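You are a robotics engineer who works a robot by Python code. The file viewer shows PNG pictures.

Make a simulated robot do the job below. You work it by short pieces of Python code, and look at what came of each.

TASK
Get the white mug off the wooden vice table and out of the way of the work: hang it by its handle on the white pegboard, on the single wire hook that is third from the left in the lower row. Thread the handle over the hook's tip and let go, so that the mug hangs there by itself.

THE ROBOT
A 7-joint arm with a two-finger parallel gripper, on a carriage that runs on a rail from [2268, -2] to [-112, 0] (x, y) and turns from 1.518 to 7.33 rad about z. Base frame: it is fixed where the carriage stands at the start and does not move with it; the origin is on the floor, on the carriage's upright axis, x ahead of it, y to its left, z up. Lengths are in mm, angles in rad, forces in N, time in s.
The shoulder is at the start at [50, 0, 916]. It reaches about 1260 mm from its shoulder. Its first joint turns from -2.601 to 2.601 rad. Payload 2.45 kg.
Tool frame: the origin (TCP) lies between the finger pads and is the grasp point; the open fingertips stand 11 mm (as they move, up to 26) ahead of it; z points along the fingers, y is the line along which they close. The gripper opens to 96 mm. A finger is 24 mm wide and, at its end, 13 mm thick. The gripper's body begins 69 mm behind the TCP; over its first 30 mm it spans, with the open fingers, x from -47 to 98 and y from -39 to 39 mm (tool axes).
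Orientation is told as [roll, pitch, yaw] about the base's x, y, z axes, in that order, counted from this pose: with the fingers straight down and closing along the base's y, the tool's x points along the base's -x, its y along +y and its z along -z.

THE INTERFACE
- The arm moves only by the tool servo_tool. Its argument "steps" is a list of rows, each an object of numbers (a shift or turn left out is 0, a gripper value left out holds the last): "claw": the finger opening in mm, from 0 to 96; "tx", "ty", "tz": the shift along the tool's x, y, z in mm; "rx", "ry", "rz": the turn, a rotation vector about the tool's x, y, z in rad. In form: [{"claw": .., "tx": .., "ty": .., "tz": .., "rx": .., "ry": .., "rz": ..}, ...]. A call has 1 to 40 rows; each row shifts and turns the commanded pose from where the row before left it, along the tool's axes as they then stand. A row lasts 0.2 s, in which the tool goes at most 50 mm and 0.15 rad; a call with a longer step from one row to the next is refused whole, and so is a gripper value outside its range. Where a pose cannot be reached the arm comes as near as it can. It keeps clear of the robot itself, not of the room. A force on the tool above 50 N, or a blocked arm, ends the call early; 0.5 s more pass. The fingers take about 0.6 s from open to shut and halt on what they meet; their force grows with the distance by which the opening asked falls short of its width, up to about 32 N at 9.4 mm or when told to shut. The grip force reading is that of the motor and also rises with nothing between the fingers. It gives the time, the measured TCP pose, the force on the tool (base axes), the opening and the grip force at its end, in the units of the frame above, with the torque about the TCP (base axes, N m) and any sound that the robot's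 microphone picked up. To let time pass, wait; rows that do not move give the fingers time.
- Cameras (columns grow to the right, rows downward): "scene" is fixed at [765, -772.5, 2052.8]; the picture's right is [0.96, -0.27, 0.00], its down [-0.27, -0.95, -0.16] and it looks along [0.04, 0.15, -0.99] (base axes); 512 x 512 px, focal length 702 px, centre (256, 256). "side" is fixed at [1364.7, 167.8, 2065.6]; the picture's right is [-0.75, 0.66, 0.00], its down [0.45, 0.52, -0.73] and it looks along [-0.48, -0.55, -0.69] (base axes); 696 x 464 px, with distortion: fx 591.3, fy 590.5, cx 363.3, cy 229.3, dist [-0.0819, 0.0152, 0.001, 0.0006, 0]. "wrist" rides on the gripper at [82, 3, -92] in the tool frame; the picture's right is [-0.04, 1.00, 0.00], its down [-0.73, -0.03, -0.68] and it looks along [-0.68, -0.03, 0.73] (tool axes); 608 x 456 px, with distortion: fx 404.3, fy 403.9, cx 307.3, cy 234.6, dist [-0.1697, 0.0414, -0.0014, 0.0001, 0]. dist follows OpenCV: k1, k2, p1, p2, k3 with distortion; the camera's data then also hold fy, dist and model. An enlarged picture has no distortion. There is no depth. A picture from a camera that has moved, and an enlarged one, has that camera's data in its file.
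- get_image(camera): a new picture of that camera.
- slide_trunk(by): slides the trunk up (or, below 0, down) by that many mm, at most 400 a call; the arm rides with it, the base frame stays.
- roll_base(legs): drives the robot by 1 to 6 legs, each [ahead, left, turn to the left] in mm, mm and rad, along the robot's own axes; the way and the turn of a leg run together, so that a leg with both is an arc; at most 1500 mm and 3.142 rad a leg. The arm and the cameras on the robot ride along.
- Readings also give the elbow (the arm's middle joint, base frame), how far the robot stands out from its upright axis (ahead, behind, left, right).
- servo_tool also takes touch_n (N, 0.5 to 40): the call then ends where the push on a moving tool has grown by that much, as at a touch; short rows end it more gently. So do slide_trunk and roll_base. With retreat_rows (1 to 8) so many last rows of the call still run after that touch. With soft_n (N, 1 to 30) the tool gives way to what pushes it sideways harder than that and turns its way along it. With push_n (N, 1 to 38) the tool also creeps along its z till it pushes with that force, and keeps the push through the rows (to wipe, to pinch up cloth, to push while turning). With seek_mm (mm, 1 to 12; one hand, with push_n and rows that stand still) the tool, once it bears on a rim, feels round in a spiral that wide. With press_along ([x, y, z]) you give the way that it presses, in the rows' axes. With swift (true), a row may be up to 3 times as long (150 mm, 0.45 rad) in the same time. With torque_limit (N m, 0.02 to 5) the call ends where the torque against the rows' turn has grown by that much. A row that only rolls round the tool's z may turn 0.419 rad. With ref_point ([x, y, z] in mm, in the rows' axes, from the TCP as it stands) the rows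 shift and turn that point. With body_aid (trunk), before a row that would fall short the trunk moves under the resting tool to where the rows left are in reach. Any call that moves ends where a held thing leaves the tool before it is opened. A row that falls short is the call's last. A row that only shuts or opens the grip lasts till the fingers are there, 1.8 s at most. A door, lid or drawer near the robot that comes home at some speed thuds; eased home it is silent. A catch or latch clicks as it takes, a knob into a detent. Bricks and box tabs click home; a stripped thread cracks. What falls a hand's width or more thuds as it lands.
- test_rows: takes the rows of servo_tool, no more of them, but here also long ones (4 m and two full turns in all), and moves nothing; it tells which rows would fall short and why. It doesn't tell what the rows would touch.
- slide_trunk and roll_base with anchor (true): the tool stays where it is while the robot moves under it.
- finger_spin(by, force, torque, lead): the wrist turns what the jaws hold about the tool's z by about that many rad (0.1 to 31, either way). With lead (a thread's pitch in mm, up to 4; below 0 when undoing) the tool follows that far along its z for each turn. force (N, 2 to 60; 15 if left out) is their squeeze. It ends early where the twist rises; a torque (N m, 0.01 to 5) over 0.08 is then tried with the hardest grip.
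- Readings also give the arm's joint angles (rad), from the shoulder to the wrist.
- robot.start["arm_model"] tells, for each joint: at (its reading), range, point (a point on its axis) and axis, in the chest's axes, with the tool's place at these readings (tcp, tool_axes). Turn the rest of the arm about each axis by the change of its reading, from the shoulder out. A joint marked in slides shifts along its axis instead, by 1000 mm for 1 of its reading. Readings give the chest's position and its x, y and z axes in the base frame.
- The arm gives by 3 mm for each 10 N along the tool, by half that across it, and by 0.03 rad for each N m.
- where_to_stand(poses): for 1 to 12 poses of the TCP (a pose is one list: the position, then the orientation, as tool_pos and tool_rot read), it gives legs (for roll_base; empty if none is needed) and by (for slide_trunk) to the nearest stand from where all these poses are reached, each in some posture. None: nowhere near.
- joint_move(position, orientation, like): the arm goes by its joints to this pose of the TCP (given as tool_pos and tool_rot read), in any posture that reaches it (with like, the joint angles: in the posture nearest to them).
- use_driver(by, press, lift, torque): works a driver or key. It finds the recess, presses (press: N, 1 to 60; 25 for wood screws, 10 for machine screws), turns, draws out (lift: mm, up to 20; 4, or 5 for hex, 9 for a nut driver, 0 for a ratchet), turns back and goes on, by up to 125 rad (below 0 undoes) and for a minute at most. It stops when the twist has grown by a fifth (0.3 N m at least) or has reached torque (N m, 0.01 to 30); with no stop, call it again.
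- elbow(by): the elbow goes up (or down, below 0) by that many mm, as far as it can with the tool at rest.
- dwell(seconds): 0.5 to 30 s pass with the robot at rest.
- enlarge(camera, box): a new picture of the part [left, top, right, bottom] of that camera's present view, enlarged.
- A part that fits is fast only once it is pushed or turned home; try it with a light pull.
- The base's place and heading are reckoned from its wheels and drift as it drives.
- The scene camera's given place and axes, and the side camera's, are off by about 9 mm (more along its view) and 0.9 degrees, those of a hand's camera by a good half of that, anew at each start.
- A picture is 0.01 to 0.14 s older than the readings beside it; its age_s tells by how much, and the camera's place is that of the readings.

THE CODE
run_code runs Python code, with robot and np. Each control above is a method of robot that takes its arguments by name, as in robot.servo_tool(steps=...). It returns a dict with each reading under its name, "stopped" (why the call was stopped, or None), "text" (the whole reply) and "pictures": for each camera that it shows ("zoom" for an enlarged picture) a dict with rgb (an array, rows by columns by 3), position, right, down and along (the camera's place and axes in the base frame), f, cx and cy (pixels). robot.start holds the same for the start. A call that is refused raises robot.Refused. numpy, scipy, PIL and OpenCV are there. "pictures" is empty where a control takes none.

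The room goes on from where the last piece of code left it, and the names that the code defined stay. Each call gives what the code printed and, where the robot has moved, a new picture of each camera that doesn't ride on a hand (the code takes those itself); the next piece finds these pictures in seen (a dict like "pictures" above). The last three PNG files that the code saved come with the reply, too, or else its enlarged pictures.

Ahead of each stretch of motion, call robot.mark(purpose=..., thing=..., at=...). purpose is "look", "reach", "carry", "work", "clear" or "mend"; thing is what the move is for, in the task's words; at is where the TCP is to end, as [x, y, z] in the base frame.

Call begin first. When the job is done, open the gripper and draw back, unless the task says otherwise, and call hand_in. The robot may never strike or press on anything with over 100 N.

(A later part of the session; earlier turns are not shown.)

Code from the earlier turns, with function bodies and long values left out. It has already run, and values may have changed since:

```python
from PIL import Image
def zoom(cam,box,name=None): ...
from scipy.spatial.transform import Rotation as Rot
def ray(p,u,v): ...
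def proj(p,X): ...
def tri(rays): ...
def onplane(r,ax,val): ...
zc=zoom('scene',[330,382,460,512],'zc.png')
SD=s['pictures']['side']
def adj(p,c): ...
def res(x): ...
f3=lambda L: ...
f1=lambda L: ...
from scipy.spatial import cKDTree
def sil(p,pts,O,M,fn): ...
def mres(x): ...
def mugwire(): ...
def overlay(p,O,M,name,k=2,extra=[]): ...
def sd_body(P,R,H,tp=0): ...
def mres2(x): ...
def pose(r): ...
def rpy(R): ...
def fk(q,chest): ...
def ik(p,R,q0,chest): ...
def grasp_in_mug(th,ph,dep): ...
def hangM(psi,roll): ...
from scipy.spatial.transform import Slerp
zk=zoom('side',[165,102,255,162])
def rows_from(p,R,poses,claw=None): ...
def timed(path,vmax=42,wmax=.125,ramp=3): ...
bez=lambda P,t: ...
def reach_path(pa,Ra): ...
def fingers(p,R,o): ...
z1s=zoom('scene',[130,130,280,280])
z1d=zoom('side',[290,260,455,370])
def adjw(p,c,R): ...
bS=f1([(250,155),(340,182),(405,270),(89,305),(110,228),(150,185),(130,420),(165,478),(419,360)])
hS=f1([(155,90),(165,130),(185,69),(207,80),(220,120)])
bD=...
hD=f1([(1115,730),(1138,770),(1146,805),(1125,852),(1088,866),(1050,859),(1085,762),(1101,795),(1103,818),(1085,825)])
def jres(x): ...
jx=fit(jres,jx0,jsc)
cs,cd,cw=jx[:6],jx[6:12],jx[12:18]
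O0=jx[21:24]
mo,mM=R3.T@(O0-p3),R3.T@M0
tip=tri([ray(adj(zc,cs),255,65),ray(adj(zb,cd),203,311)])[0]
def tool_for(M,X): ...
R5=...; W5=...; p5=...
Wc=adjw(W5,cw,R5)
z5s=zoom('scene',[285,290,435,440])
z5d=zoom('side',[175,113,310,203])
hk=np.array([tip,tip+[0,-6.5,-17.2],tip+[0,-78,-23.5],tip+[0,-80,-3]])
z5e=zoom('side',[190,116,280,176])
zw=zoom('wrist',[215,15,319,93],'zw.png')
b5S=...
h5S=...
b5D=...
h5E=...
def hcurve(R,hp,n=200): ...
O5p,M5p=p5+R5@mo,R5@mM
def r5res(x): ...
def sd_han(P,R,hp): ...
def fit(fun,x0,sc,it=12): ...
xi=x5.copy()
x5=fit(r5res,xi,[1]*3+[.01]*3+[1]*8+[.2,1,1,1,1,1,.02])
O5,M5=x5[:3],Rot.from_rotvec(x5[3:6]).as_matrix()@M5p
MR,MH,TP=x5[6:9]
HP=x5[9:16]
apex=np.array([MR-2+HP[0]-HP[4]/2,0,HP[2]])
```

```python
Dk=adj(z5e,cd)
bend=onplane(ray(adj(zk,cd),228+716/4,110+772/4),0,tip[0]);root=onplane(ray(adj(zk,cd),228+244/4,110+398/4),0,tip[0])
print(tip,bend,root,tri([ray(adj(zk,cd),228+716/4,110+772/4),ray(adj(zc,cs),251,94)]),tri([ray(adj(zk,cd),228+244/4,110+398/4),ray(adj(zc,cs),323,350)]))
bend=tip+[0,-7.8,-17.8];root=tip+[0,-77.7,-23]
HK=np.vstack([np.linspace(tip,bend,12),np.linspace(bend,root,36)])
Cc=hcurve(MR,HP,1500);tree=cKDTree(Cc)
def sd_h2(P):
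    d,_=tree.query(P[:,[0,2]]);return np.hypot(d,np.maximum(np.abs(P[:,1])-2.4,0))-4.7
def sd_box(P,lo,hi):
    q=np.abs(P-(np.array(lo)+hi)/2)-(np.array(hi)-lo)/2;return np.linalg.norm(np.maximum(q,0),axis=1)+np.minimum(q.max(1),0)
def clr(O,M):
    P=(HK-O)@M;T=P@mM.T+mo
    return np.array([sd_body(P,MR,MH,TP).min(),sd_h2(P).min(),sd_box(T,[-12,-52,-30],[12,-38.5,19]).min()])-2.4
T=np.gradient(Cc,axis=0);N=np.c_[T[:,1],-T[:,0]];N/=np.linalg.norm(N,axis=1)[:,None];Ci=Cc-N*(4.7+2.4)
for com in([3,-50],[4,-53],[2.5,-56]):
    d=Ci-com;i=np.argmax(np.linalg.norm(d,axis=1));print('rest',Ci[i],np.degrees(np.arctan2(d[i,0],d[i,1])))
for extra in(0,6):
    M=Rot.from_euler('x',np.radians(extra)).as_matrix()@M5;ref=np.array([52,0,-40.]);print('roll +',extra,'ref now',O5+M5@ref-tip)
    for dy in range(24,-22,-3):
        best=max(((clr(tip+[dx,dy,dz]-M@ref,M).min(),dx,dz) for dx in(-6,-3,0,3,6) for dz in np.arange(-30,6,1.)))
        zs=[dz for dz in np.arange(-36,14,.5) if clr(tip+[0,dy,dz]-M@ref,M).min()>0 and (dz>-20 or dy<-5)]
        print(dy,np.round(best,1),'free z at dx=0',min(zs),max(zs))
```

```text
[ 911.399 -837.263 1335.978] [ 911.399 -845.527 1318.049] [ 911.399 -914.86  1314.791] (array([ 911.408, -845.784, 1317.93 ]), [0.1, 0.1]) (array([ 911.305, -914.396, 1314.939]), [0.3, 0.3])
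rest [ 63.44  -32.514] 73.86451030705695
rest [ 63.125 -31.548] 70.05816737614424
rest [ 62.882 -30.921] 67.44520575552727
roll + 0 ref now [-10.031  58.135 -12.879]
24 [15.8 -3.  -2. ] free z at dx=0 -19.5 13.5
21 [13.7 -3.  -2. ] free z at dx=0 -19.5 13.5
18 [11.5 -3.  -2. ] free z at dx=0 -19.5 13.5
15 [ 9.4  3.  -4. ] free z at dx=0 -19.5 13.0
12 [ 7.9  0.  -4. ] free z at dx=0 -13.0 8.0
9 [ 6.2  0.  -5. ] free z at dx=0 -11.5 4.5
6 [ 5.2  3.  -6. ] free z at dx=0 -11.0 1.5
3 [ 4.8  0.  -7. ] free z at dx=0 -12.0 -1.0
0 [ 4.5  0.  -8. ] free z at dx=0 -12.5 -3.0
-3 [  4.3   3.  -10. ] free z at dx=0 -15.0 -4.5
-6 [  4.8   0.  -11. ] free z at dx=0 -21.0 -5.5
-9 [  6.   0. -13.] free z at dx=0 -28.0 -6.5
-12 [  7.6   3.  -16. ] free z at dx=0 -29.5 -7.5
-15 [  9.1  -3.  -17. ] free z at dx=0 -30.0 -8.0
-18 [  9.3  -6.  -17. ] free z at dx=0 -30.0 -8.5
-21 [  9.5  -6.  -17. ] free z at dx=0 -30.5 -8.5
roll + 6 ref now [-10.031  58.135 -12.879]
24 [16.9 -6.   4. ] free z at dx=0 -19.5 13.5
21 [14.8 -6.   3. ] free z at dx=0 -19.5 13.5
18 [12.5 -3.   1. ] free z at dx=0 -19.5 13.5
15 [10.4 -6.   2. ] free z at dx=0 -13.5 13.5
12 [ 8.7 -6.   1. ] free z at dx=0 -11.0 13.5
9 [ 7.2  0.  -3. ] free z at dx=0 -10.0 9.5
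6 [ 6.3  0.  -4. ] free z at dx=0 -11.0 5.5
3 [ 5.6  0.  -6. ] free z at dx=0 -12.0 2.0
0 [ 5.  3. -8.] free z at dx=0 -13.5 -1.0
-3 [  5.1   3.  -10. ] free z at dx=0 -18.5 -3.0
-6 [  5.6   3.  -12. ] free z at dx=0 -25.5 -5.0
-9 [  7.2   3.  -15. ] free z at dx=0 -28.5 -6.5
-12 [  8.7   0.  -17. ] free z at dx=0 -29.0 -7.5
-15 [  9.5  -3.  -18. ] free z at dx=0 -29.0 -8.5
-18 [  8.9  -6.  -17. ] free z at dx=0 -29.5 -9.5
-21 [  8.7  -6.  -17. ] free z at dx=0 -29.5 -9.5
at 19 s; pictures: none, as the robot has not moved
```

```python
mo5,mM5=R5.T@(O5-p5),R5.T@M5
off=O5-O5p            # cameras' frame minus robot's frame, here
ref=np.array([52,0,-40.])
def tool_at(M,pt,X):
    R=M@mM5.T;return X-off-M@pt-R@mo,R
def mug_of(r):
    p,R=pose(r);return p+R@mo+off,R@mM5
pb,Rb=tool_at(M5,ref,tip+[0,13,-4])
robot.mark(purpose='carry',thing='white mug',at=[float(v) for v in pb])
r6=robot.servo_tool(steps=rows_from(p5,R5,timed(lambda t:(bez([p5,pb+[0,20,0],pb],t),Rb),vmax=15,ramp=2)));print(r6['text'],pb)
O6,M6=mug_of(r6);print(O6+M6@ref-tip)
z6s=zoom('scene',[305,330,435,460]);z6d=zoom('side',[165,112,270,182])
overlay(adj(z6s,cs),O6,M6,'o1.png',extra=[HK]);overlay(adj(z6d,cd),O6,M6,'o2.png',extra=[HK])
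W6=robot.get_image(camera='wrist')['pictures']['wrist'];Image.fromarray(W6['rgb']).resize((1216,912),Image.LANCZOS).save('w6.png')
```

```text
clock: 20.5
tool_pos: [889.3, -818.6, 1290.7]
tool_rot: [-1.727, 0.516, 0.903]
contact_force: [0.2, -0.4, -3.1]
ft_torque: [-0.02, 0.06, 0.03]
grip_width: 77.1
grasp_force: 32.3
joint angles: [0.981, 1.707, 0.194, 0.194, 1.6, -0.393, 2.646]
elbow: [654.2, -615.5, 1248.2]
joints allow a turn about the tool's z of: [0.349, -5.585]
trunk travel left (down, up): [-651.0, 59.0]
robot x, y, heading: [197.1, -2.4, -0.006]
stands out: [2282.0, 519.0, 263.0, 858.0]
chest position: [197.1, -0.7, 1146.8]
chest axes: [[1.0, -0.0044, -0.0002], [0.0044, 1.0, 0.0002], [0.0002, -0.0002, 1.0]] [ 890.631 -818.135 1290.279]
[-1.331 12.535 -3.579]
at 20 s; pictures: scene, side, o1.png, o2.png, w6.png
```

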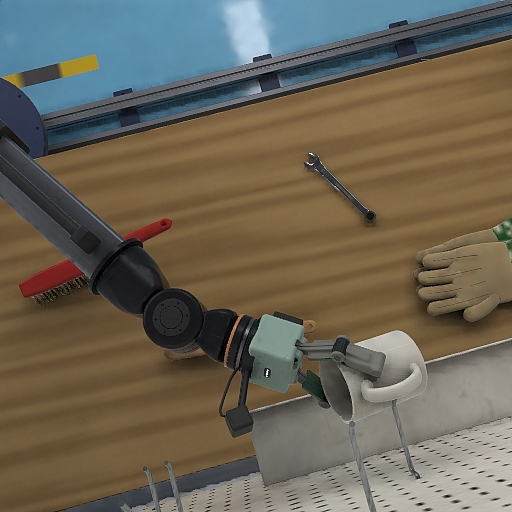

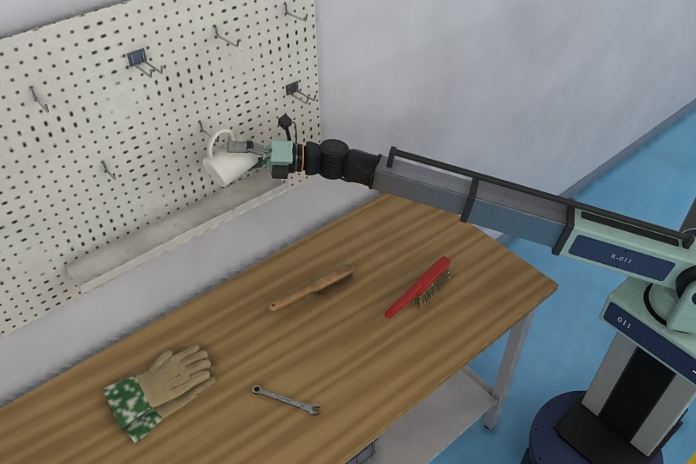

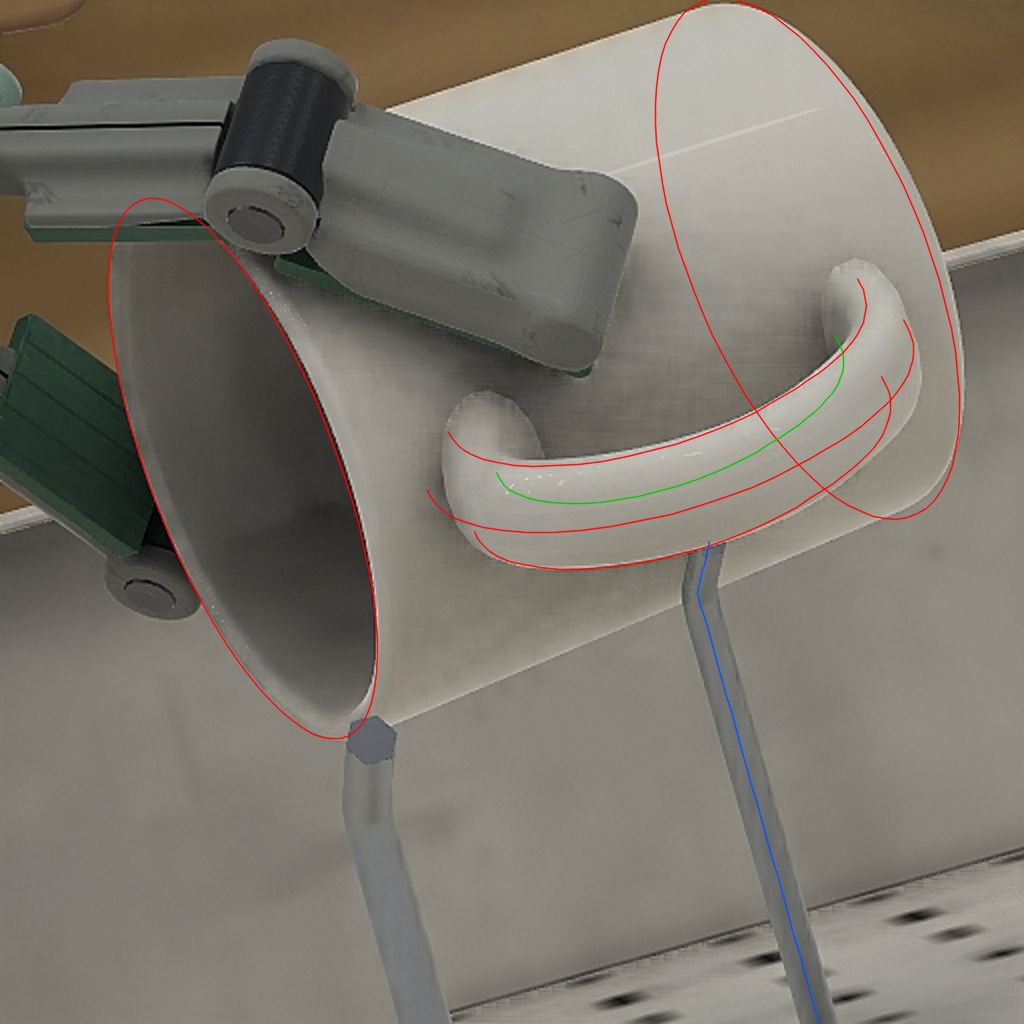

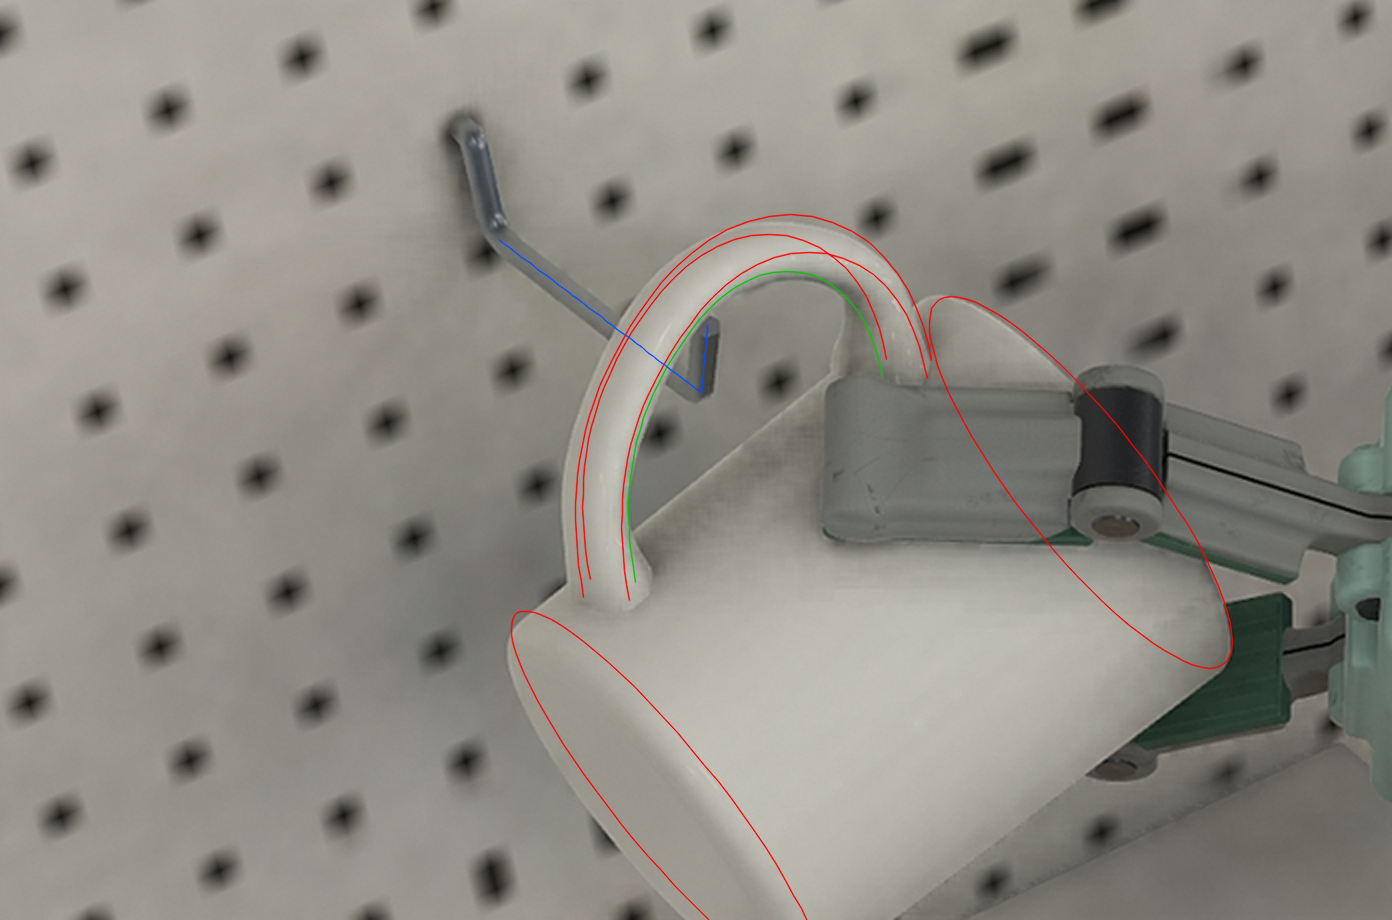

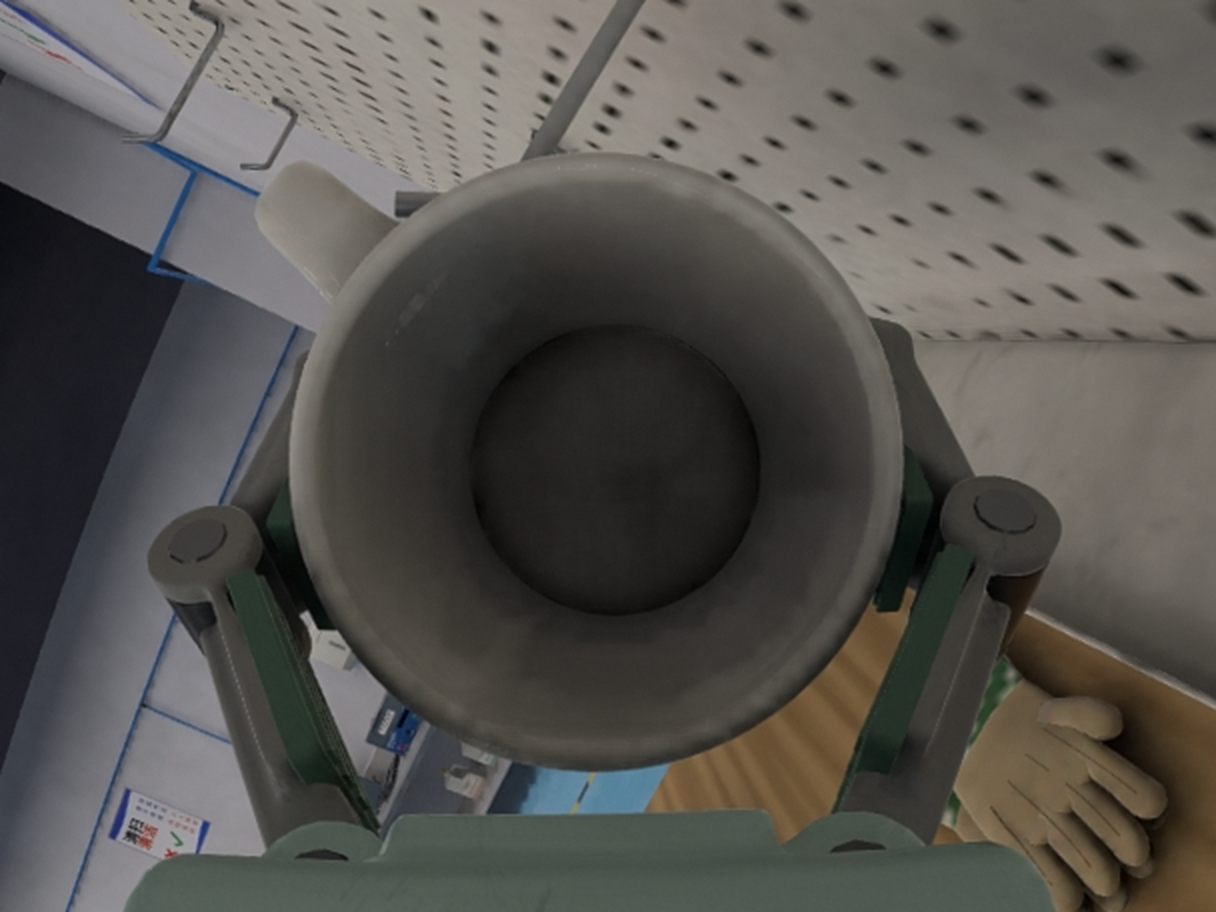

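```python
off=off+[.7,.3,-1.2]
p6,R6=pose(r6);O6,M6=mug_of(r6)
cp=np.array([63.2,0,-32]);wy=-859.
wp=bend+(root-bend)*(wy-bend[1])/(root[1]-bend[1])
Mf=hangM(72,4);reff=wp+[0,0,3]+Mf@(ref-cp)-tip;print(reff)
sl=Slerp([0,1],Rot.from_matrix([M6,Mf]))
way=[([0,9,-5.3],0),([0,4.5,-6.5],0),([0,0,-8],0),([0,-4,-10],0),([0,-8,-12.5],.05)]
a=np.array([0,-8,-12.5])
for t in(.2,.4,.6,.8,1): way.append((bez([a,np.array([0,-15,-17]),reff],t),.05+.95*t))
ps=[]
for d,t in way:
    M=sl(t).as_matrix();print(np.round(d,1),clr(tip+d-M@ref,M));ps.append(tool_at(M,ref,tip+d))
rows=rows_from(p6,R6,ps);t=robot.test_rows(steps=rows);print(t['text'])
if 'every row' in t['text'] and min(clr(tip+d-sl(k).as_matrix()@ref,sl(k).as_matrix()).min() for d,k in way)>2:
    robot.mark(purpose='carry',thing='white mug',at=[float(v) for v in ps[-1][0]])
    r7=robot.servo_tool(steps=rows,touch_n=4);print(r7['text'],ps[-1][0])
    O7,M7=mug_of(r7);print(O7+M7@cp-wp,clr(O7,M7))
    z7s=zoom('scene',[305,350,435,480]);z7d=zoom('side',[160,115,280,195])
    overlay(adj(z7s,cs),O7,M7,'o1.png',extra=[HK]);overlay(adj(z7d,cd),O7,M7,'o2.png',extra=[HK])
    W7=robot.get_image(camera='wrist')['pictures']['wrist'];Image.fromarray(W7['rgb']).resize((1216,912),Image.LANCZOS).save('w7.png')
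```

```text
[  4.147 -20.822 -28.929]
[ 0.   9.  -5.3] [ 7.148  5.936 22.263]
[ 0.   4.5 -6.5] [ 5.536  4.871 18.998]
[ 0  0 -8] [ 4.604  4.524 15.959]
[  0  -4 -10] [ 4.779  4.298 13.575]
[  0.   -8.  -12.5] [ 5.845  5.328 11.441]
[  0.2 -10.8 -14.6] [ 7.269  6.304 10.246]
[  0.7 -13.4 -17.3] [9.562 7.145 9.081]
[  1.5 -16.  -20.6] [12.38   7.677  7.893]
[  2.7 -18.4 -24.5] [15.547  7.103  6.908]
[  4.1 -20.8 -28.9] [19.049  3.061  6.998]
every row is in reach
clock: 23.2
tool_pos: [892.1, -860.1, 1269.1]
tool_rot: [-1.789, 0.704, 0.875]
contact_force: [0.1, -0.3, -3.7]
ft_torque: [-0.02, 0.06, 0.0]
grip_width: 77.1
grasp_force: 32.3
joint angles: [1.012, 1.669, 0.211, 0.211, 1.747, -0.464, 2.314]
elbow: [657.3, -661.8, 1222.8]
joints allow a turn about the tool's z of: [0.698, -5.236]
trunk travel left (down, up): [-651.0, 59.0]
robot x, y, heading: [197.1, -2.4, -0.006]
stands out: [2282.0, 519.0, 263.0, 905.0]
chest position: [197.1, -0.8, 1146.8]
chest axes: [[1.0, -0.0045, -0.0002], [0.0045, 1.0, 0.0003], [0.0002, -0.0003, 1.0]] [ 890.301 -860.631 1267.537]
[1.659 0.516 4.622] [17.013  4.494  5.915]
at 23 s; pictures: scene, side, o1.png, o2.png, w7.png
```

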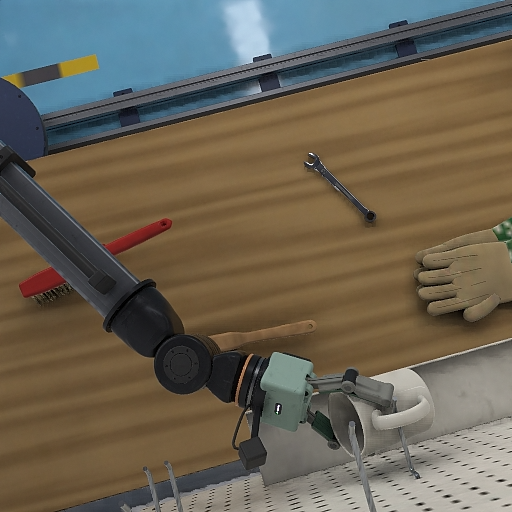

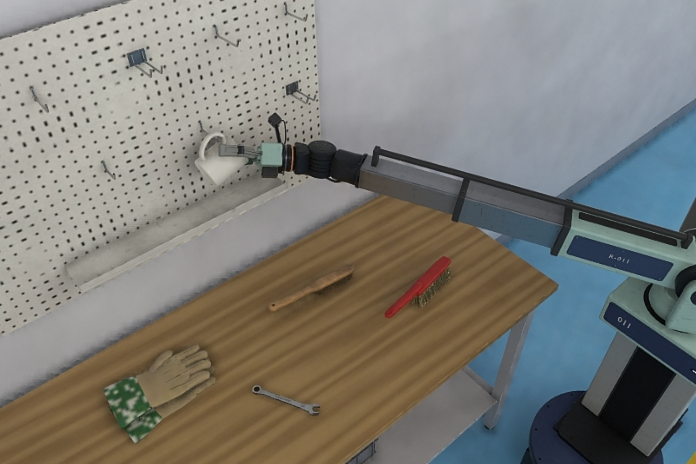

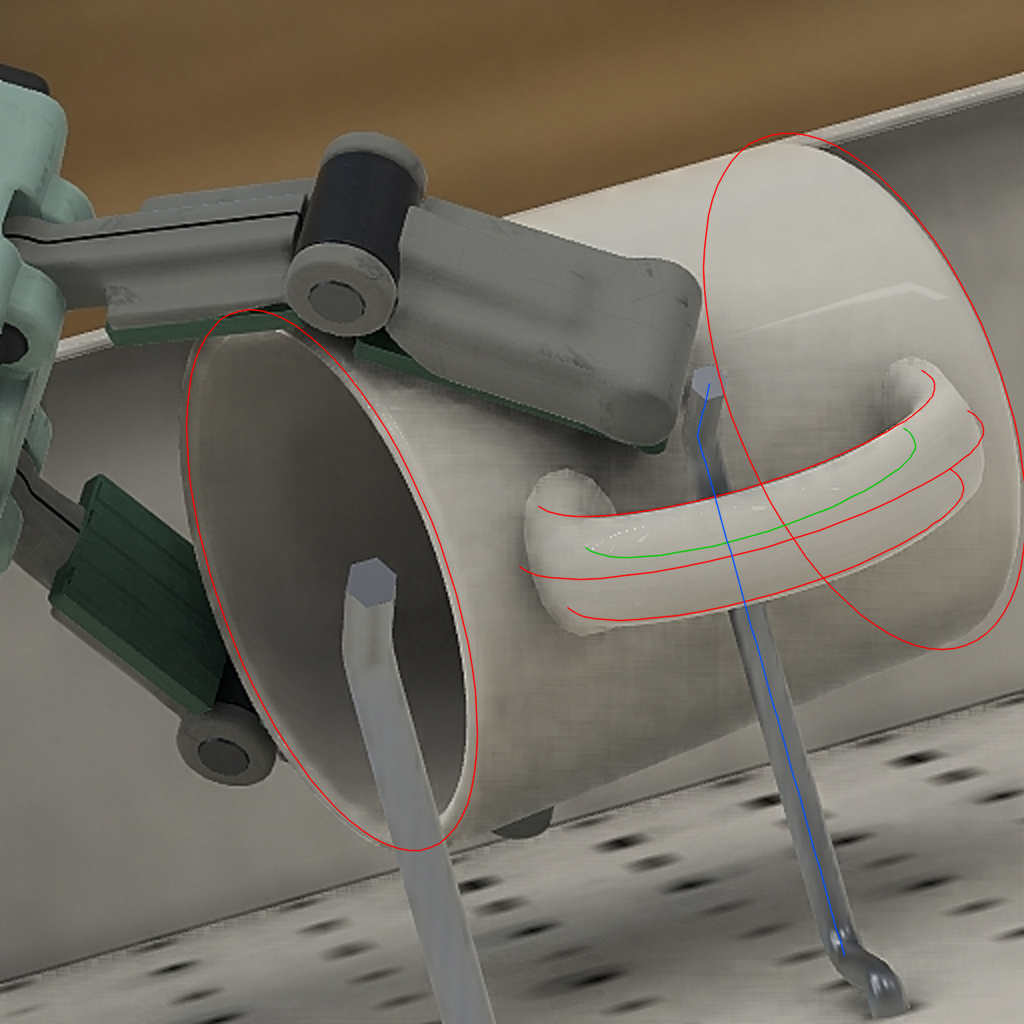

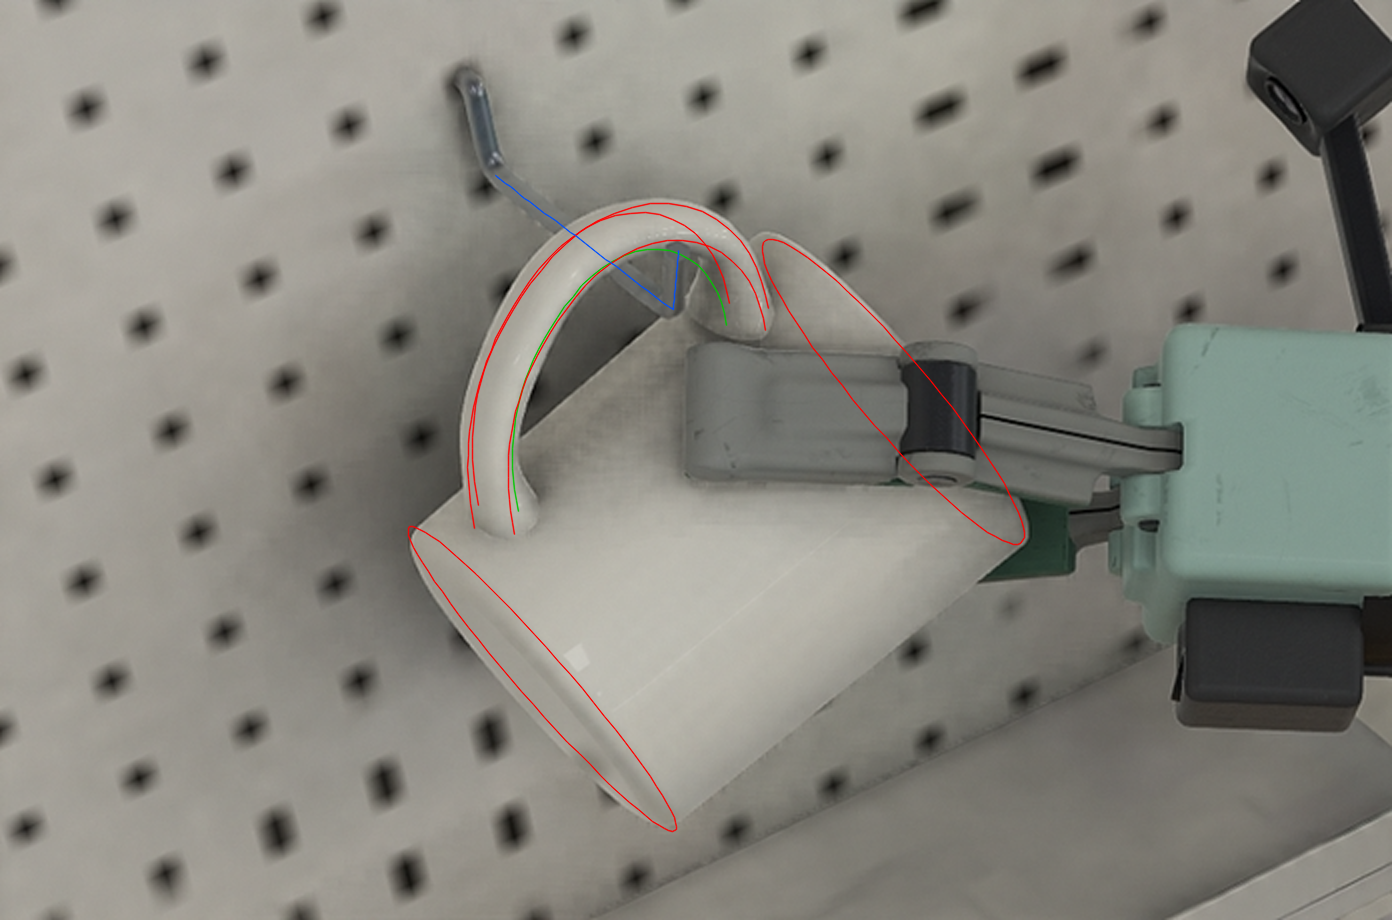

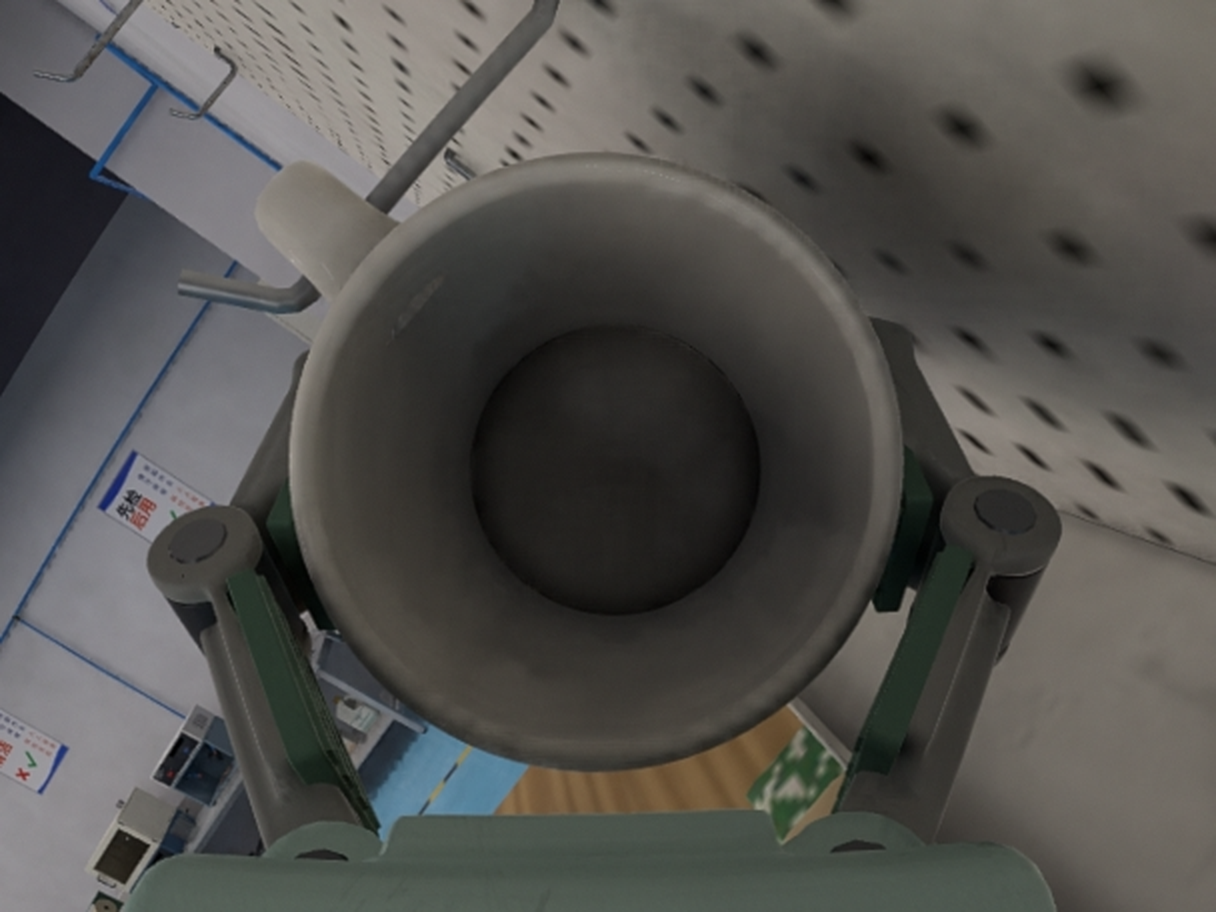

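```python
p7,R7=pose(r7)
robot.mark(purpose='carry',thing='white mug',at=[float(v) for v in p7+[-1,0,-6]])
r8=robot.servo_tool(steps=rows_from(p7,R7,[(p7+np.array([-.15,0,-1.])*k,R7) for k in range(1,10)]),touch_n=2.5);print(r8['text'])
O8,M8=mug_of(r8);print(O8+M8@cp-wp,clr(O8,M8))
p8,R8=pose(r8);Tt=(HK-off-p8)@R8
print('open finger to hook',sd_box(Tt,[-12,-62,-35],[12,-48,13]).min()-2.4)
print('open far finger y',(p8+off+np.array([[12,62,13],[13,69,-35]])@R8.T))
```

```text
clock: 24.9
tool_pos: [891.2, -860.8, 1265.1]
tool_rot: [-1.789, 0.704, 0.875]
contact_force: [0.0, 0.4, -1.9]
ft_torque: [0.03, 0.04, 0.0]
grip_width: 77.1
grasp_force: 32.0
joint angles: [1.012, 1.665, 0.211, 0.211, 1.754, -0.466, 2.304]
elbow: [657.9, -663.7, 1218.6]
joints allow a turn about the tool's z of: [0.698, -5.236]
trunk travel left (down, up): [-651.0, 59.0]
robot x, y, heading: [197.1, -2.4, -0.006]
stands out: [2282.0, 519.0, 263.0, 905.0]
chest position: [197.0, -0.6, 1146.8]
chest axes: [[1.0, -0.0045, -0.0001], [0.0045, 1.0, 0.0001], [0.0001, -0.0001, 1.0]]
stopped in row 6: the force on the tool changed by as much as was asked; the commanded pose now lies on the row's line, as far along as the tool got
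[ 0.759 -0.184  0.622] [21.025  0.677  8.38 ]
open finger to hook 11.721062442743785
open far finger y [[ 877.449 -907.918 1223.248]
 [ 835.009 -887.994 1210.766]]
at 25 s; pictures: scene, side
```

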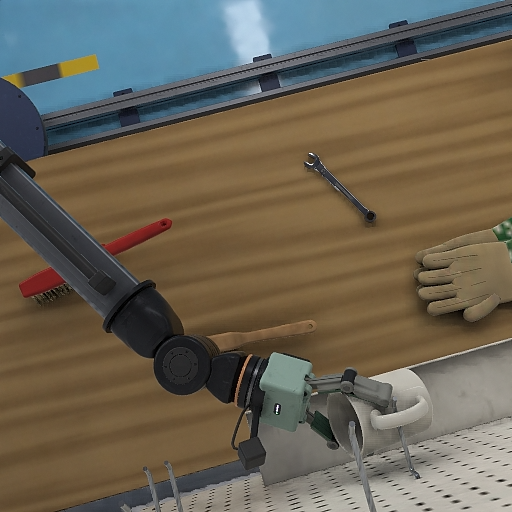

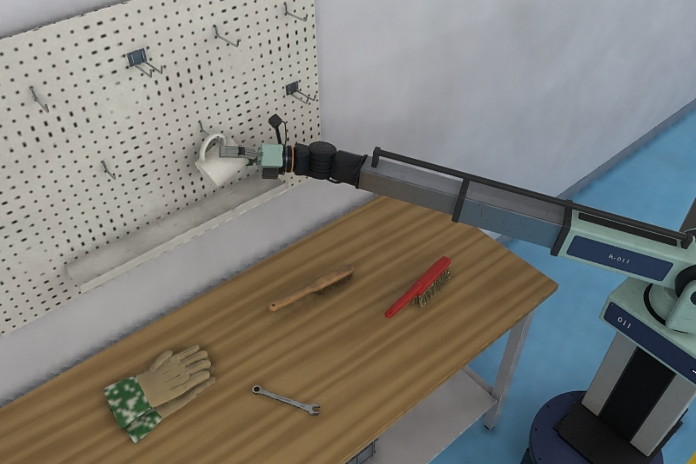

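```python
robot.mark(purpose='clear',thing='white mug',at=[float(v) for v in p8])
r9=robot.servo_tool(steps=[{'claw':96}]);print(r9['text'])
z9s=zoom('scene',[305,350,445,490]);z9d=zoom('side',[160,115,280,195])
overlay(adj(z9s,cs),O8,M8,'o1.png');overlay(adj(z9d,cd),O8,M8,'o2.png')
W9=robot.get_image(camera='wrist')['pictures']['wrist'];Image.fromarray(W9['rgb']).resize((1216,912),Image.LANCZOS).save('w9.png')
```

```text
clock: 26.2
tool_pos: [891.0, -860.2, 1264.8]
tool_rot: [-1.789, 0.704, 0.875]
contact_force: [0.0, 1.0, -0.3]
mean force: [-0.03, -0.09, -0.6]
ft_torque: [0.05, -0.01, 0.01]
grip_width: 95.5
grasp_force: 0.0
joint angles: [1.014, 1.665, 0.211, 0.211, 1.754, -0.468, 2.306]
elbow: [655.4, -665.6, 1218.8]
joints allow a turn about the tool's z of: [0.698, -5.236]
trunk travel left (down, up): [-651.0, 59.0]
robot x, y, heading: [197.1, -2.4, -0.006]
stands out: [2282.0, 519.0, 263.0, 907.0]
chest position: [196.9, -0.4, 1146.8]
chest axes: [[1.0, -0.0045, 0.0], [0.0045, 1.0, 0.0], [0.0, 0.0, 1.0]]
at 28 s; pictures: scene, side, o1.png, o2.png, w9.png
```

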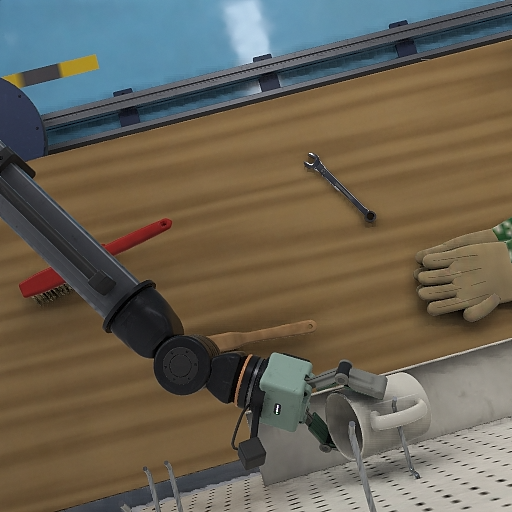

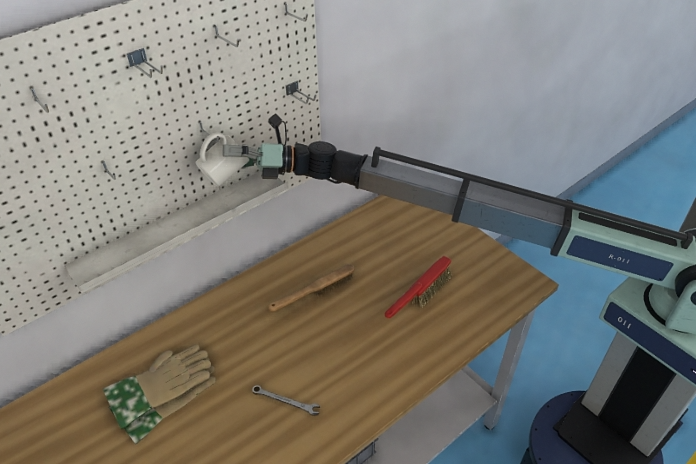

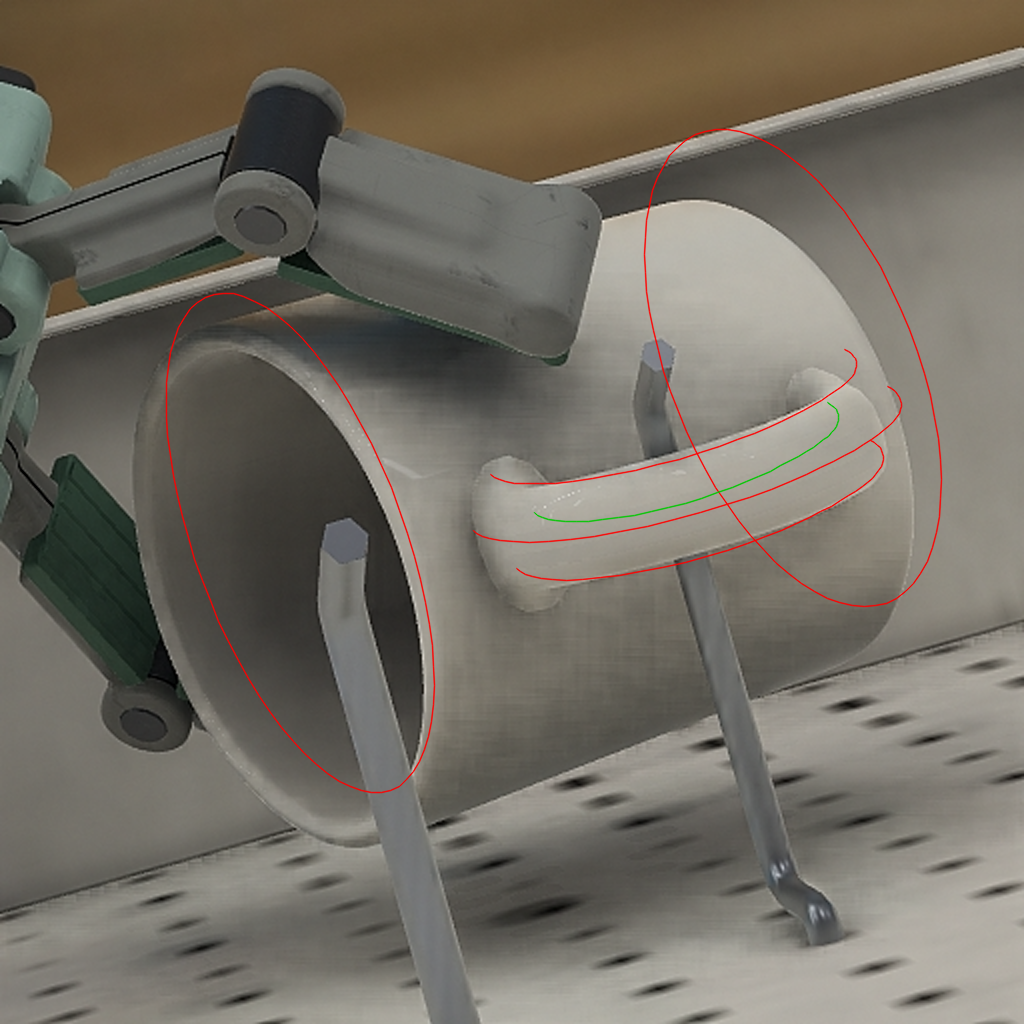

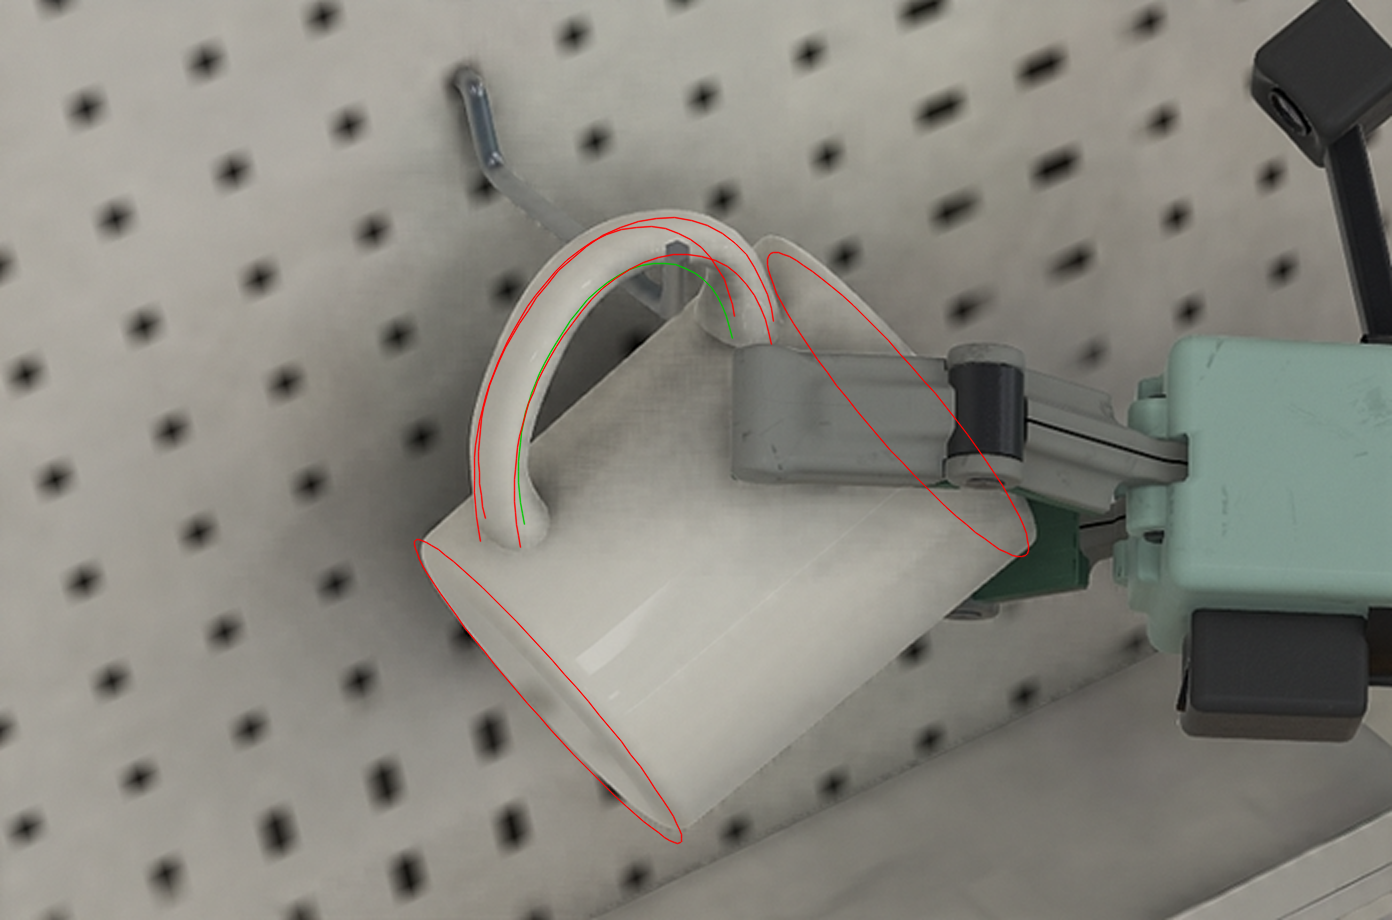

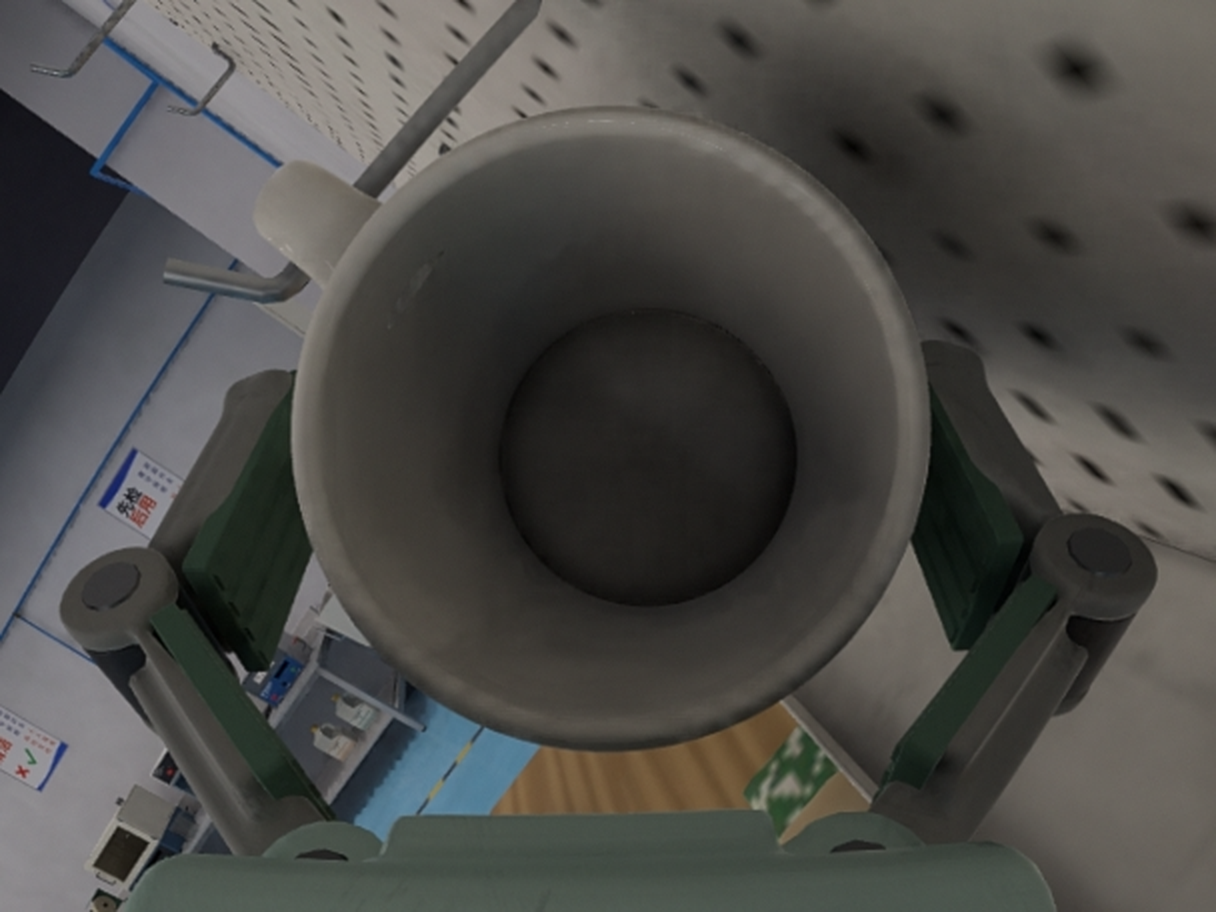

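```python
p9,R9=pose(r9);zt=R9[:,2]
pe=p9-75*zt+[0,130,0]
ps=timed(lambda t:(bez([p9,p9-45*zt+2*R9[:,1],p9-75*zt+[0,20,0],pe],t),R9),vmax=28,ramp=4)
g=np.array([[x,sg*y,z] for x in(-12,0,12) for y in(48,61) for z in(-30,-10,0,11) for sg in(-1,1)])
dh=np.linspace([671,-836,1336],[671,-846,1316],5).tolist()+np.linspace([671,-846,1316],[671,-920,1312],10).tolist()
cl=[(sd_body((p+off+g@R.T-O8)@M8,MR,MH,TP).min(),np.linalg.norm(np.array(dh)-(p+off+R@[88,3,-98]),axis=1).min()-22) for p,R in ps]
print(np.round(cl,1).T)
rows=rows_from(p9,R9,ps);t=robot.test_rows(steps=rows);print(t['text'])
if 'every row' in t['text'] and np.min(cl,0)[0]>5 and np.min(cl,0)[1]>15:
    robot.mark(purpose='clear',thing='white mug',at=[float(v) for v in pe])
    r10=robot.servo_tool(steps=rows);print(r10['text'])
    zoom('scene',[305,350,445,490],'o1.png');zoom('side',[160,115,280,195],'o2.png')
    W10=robot.get_image(camera='wrist')['pictures']['wrist'];Image.fromarray(W10['rgb']).resize((1216,912),Image.LANCZOS).save('w10.png')
```

```text
[[  8.5   8.2   7.3  17.8  32.1  49.7  70.   85.4  96.3 101.9]
 [ 64.5  54.8  44.   42.9  56.4  76.7  99.4 117.5 129.9 136.2]]
every row is in reach
clock: 30.5
tool_pos: [829.4, -691.8, 1253.0]
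tool_rot: [-1.789, 0.704, 0.875]
contact_force: [-0.3, 0.3, -0.1]
ft_torque: [-0.02, 0.04, -0.03]
grip_width: 95.5
grasp_force: 0.1
joint angles: [0.962, 1.67, 0.124, 0.124, 1.756, -0.415, 2.299]
elbow: [591.2, -495.8, 1206.2]
joints allow a turn about the tool's z of: [0.698, -5.236]
trunk travel left (down, up): [-651.0, 59.0]
robot x, y, heading: [197.1, -2.4, -0.006]
stands out: [2282.0, 519.0, 263.0, 739.0]
chest position: [196.9, -0.4, 1146.8]
chest axes: [[1.0, -0.0045, 0.0], [0.0045, 1.0, 0.0], [0.0, 0.0, 1.0]]
at 30 s; pictures: scene, side, o1.png, o2.png, w10.png
```

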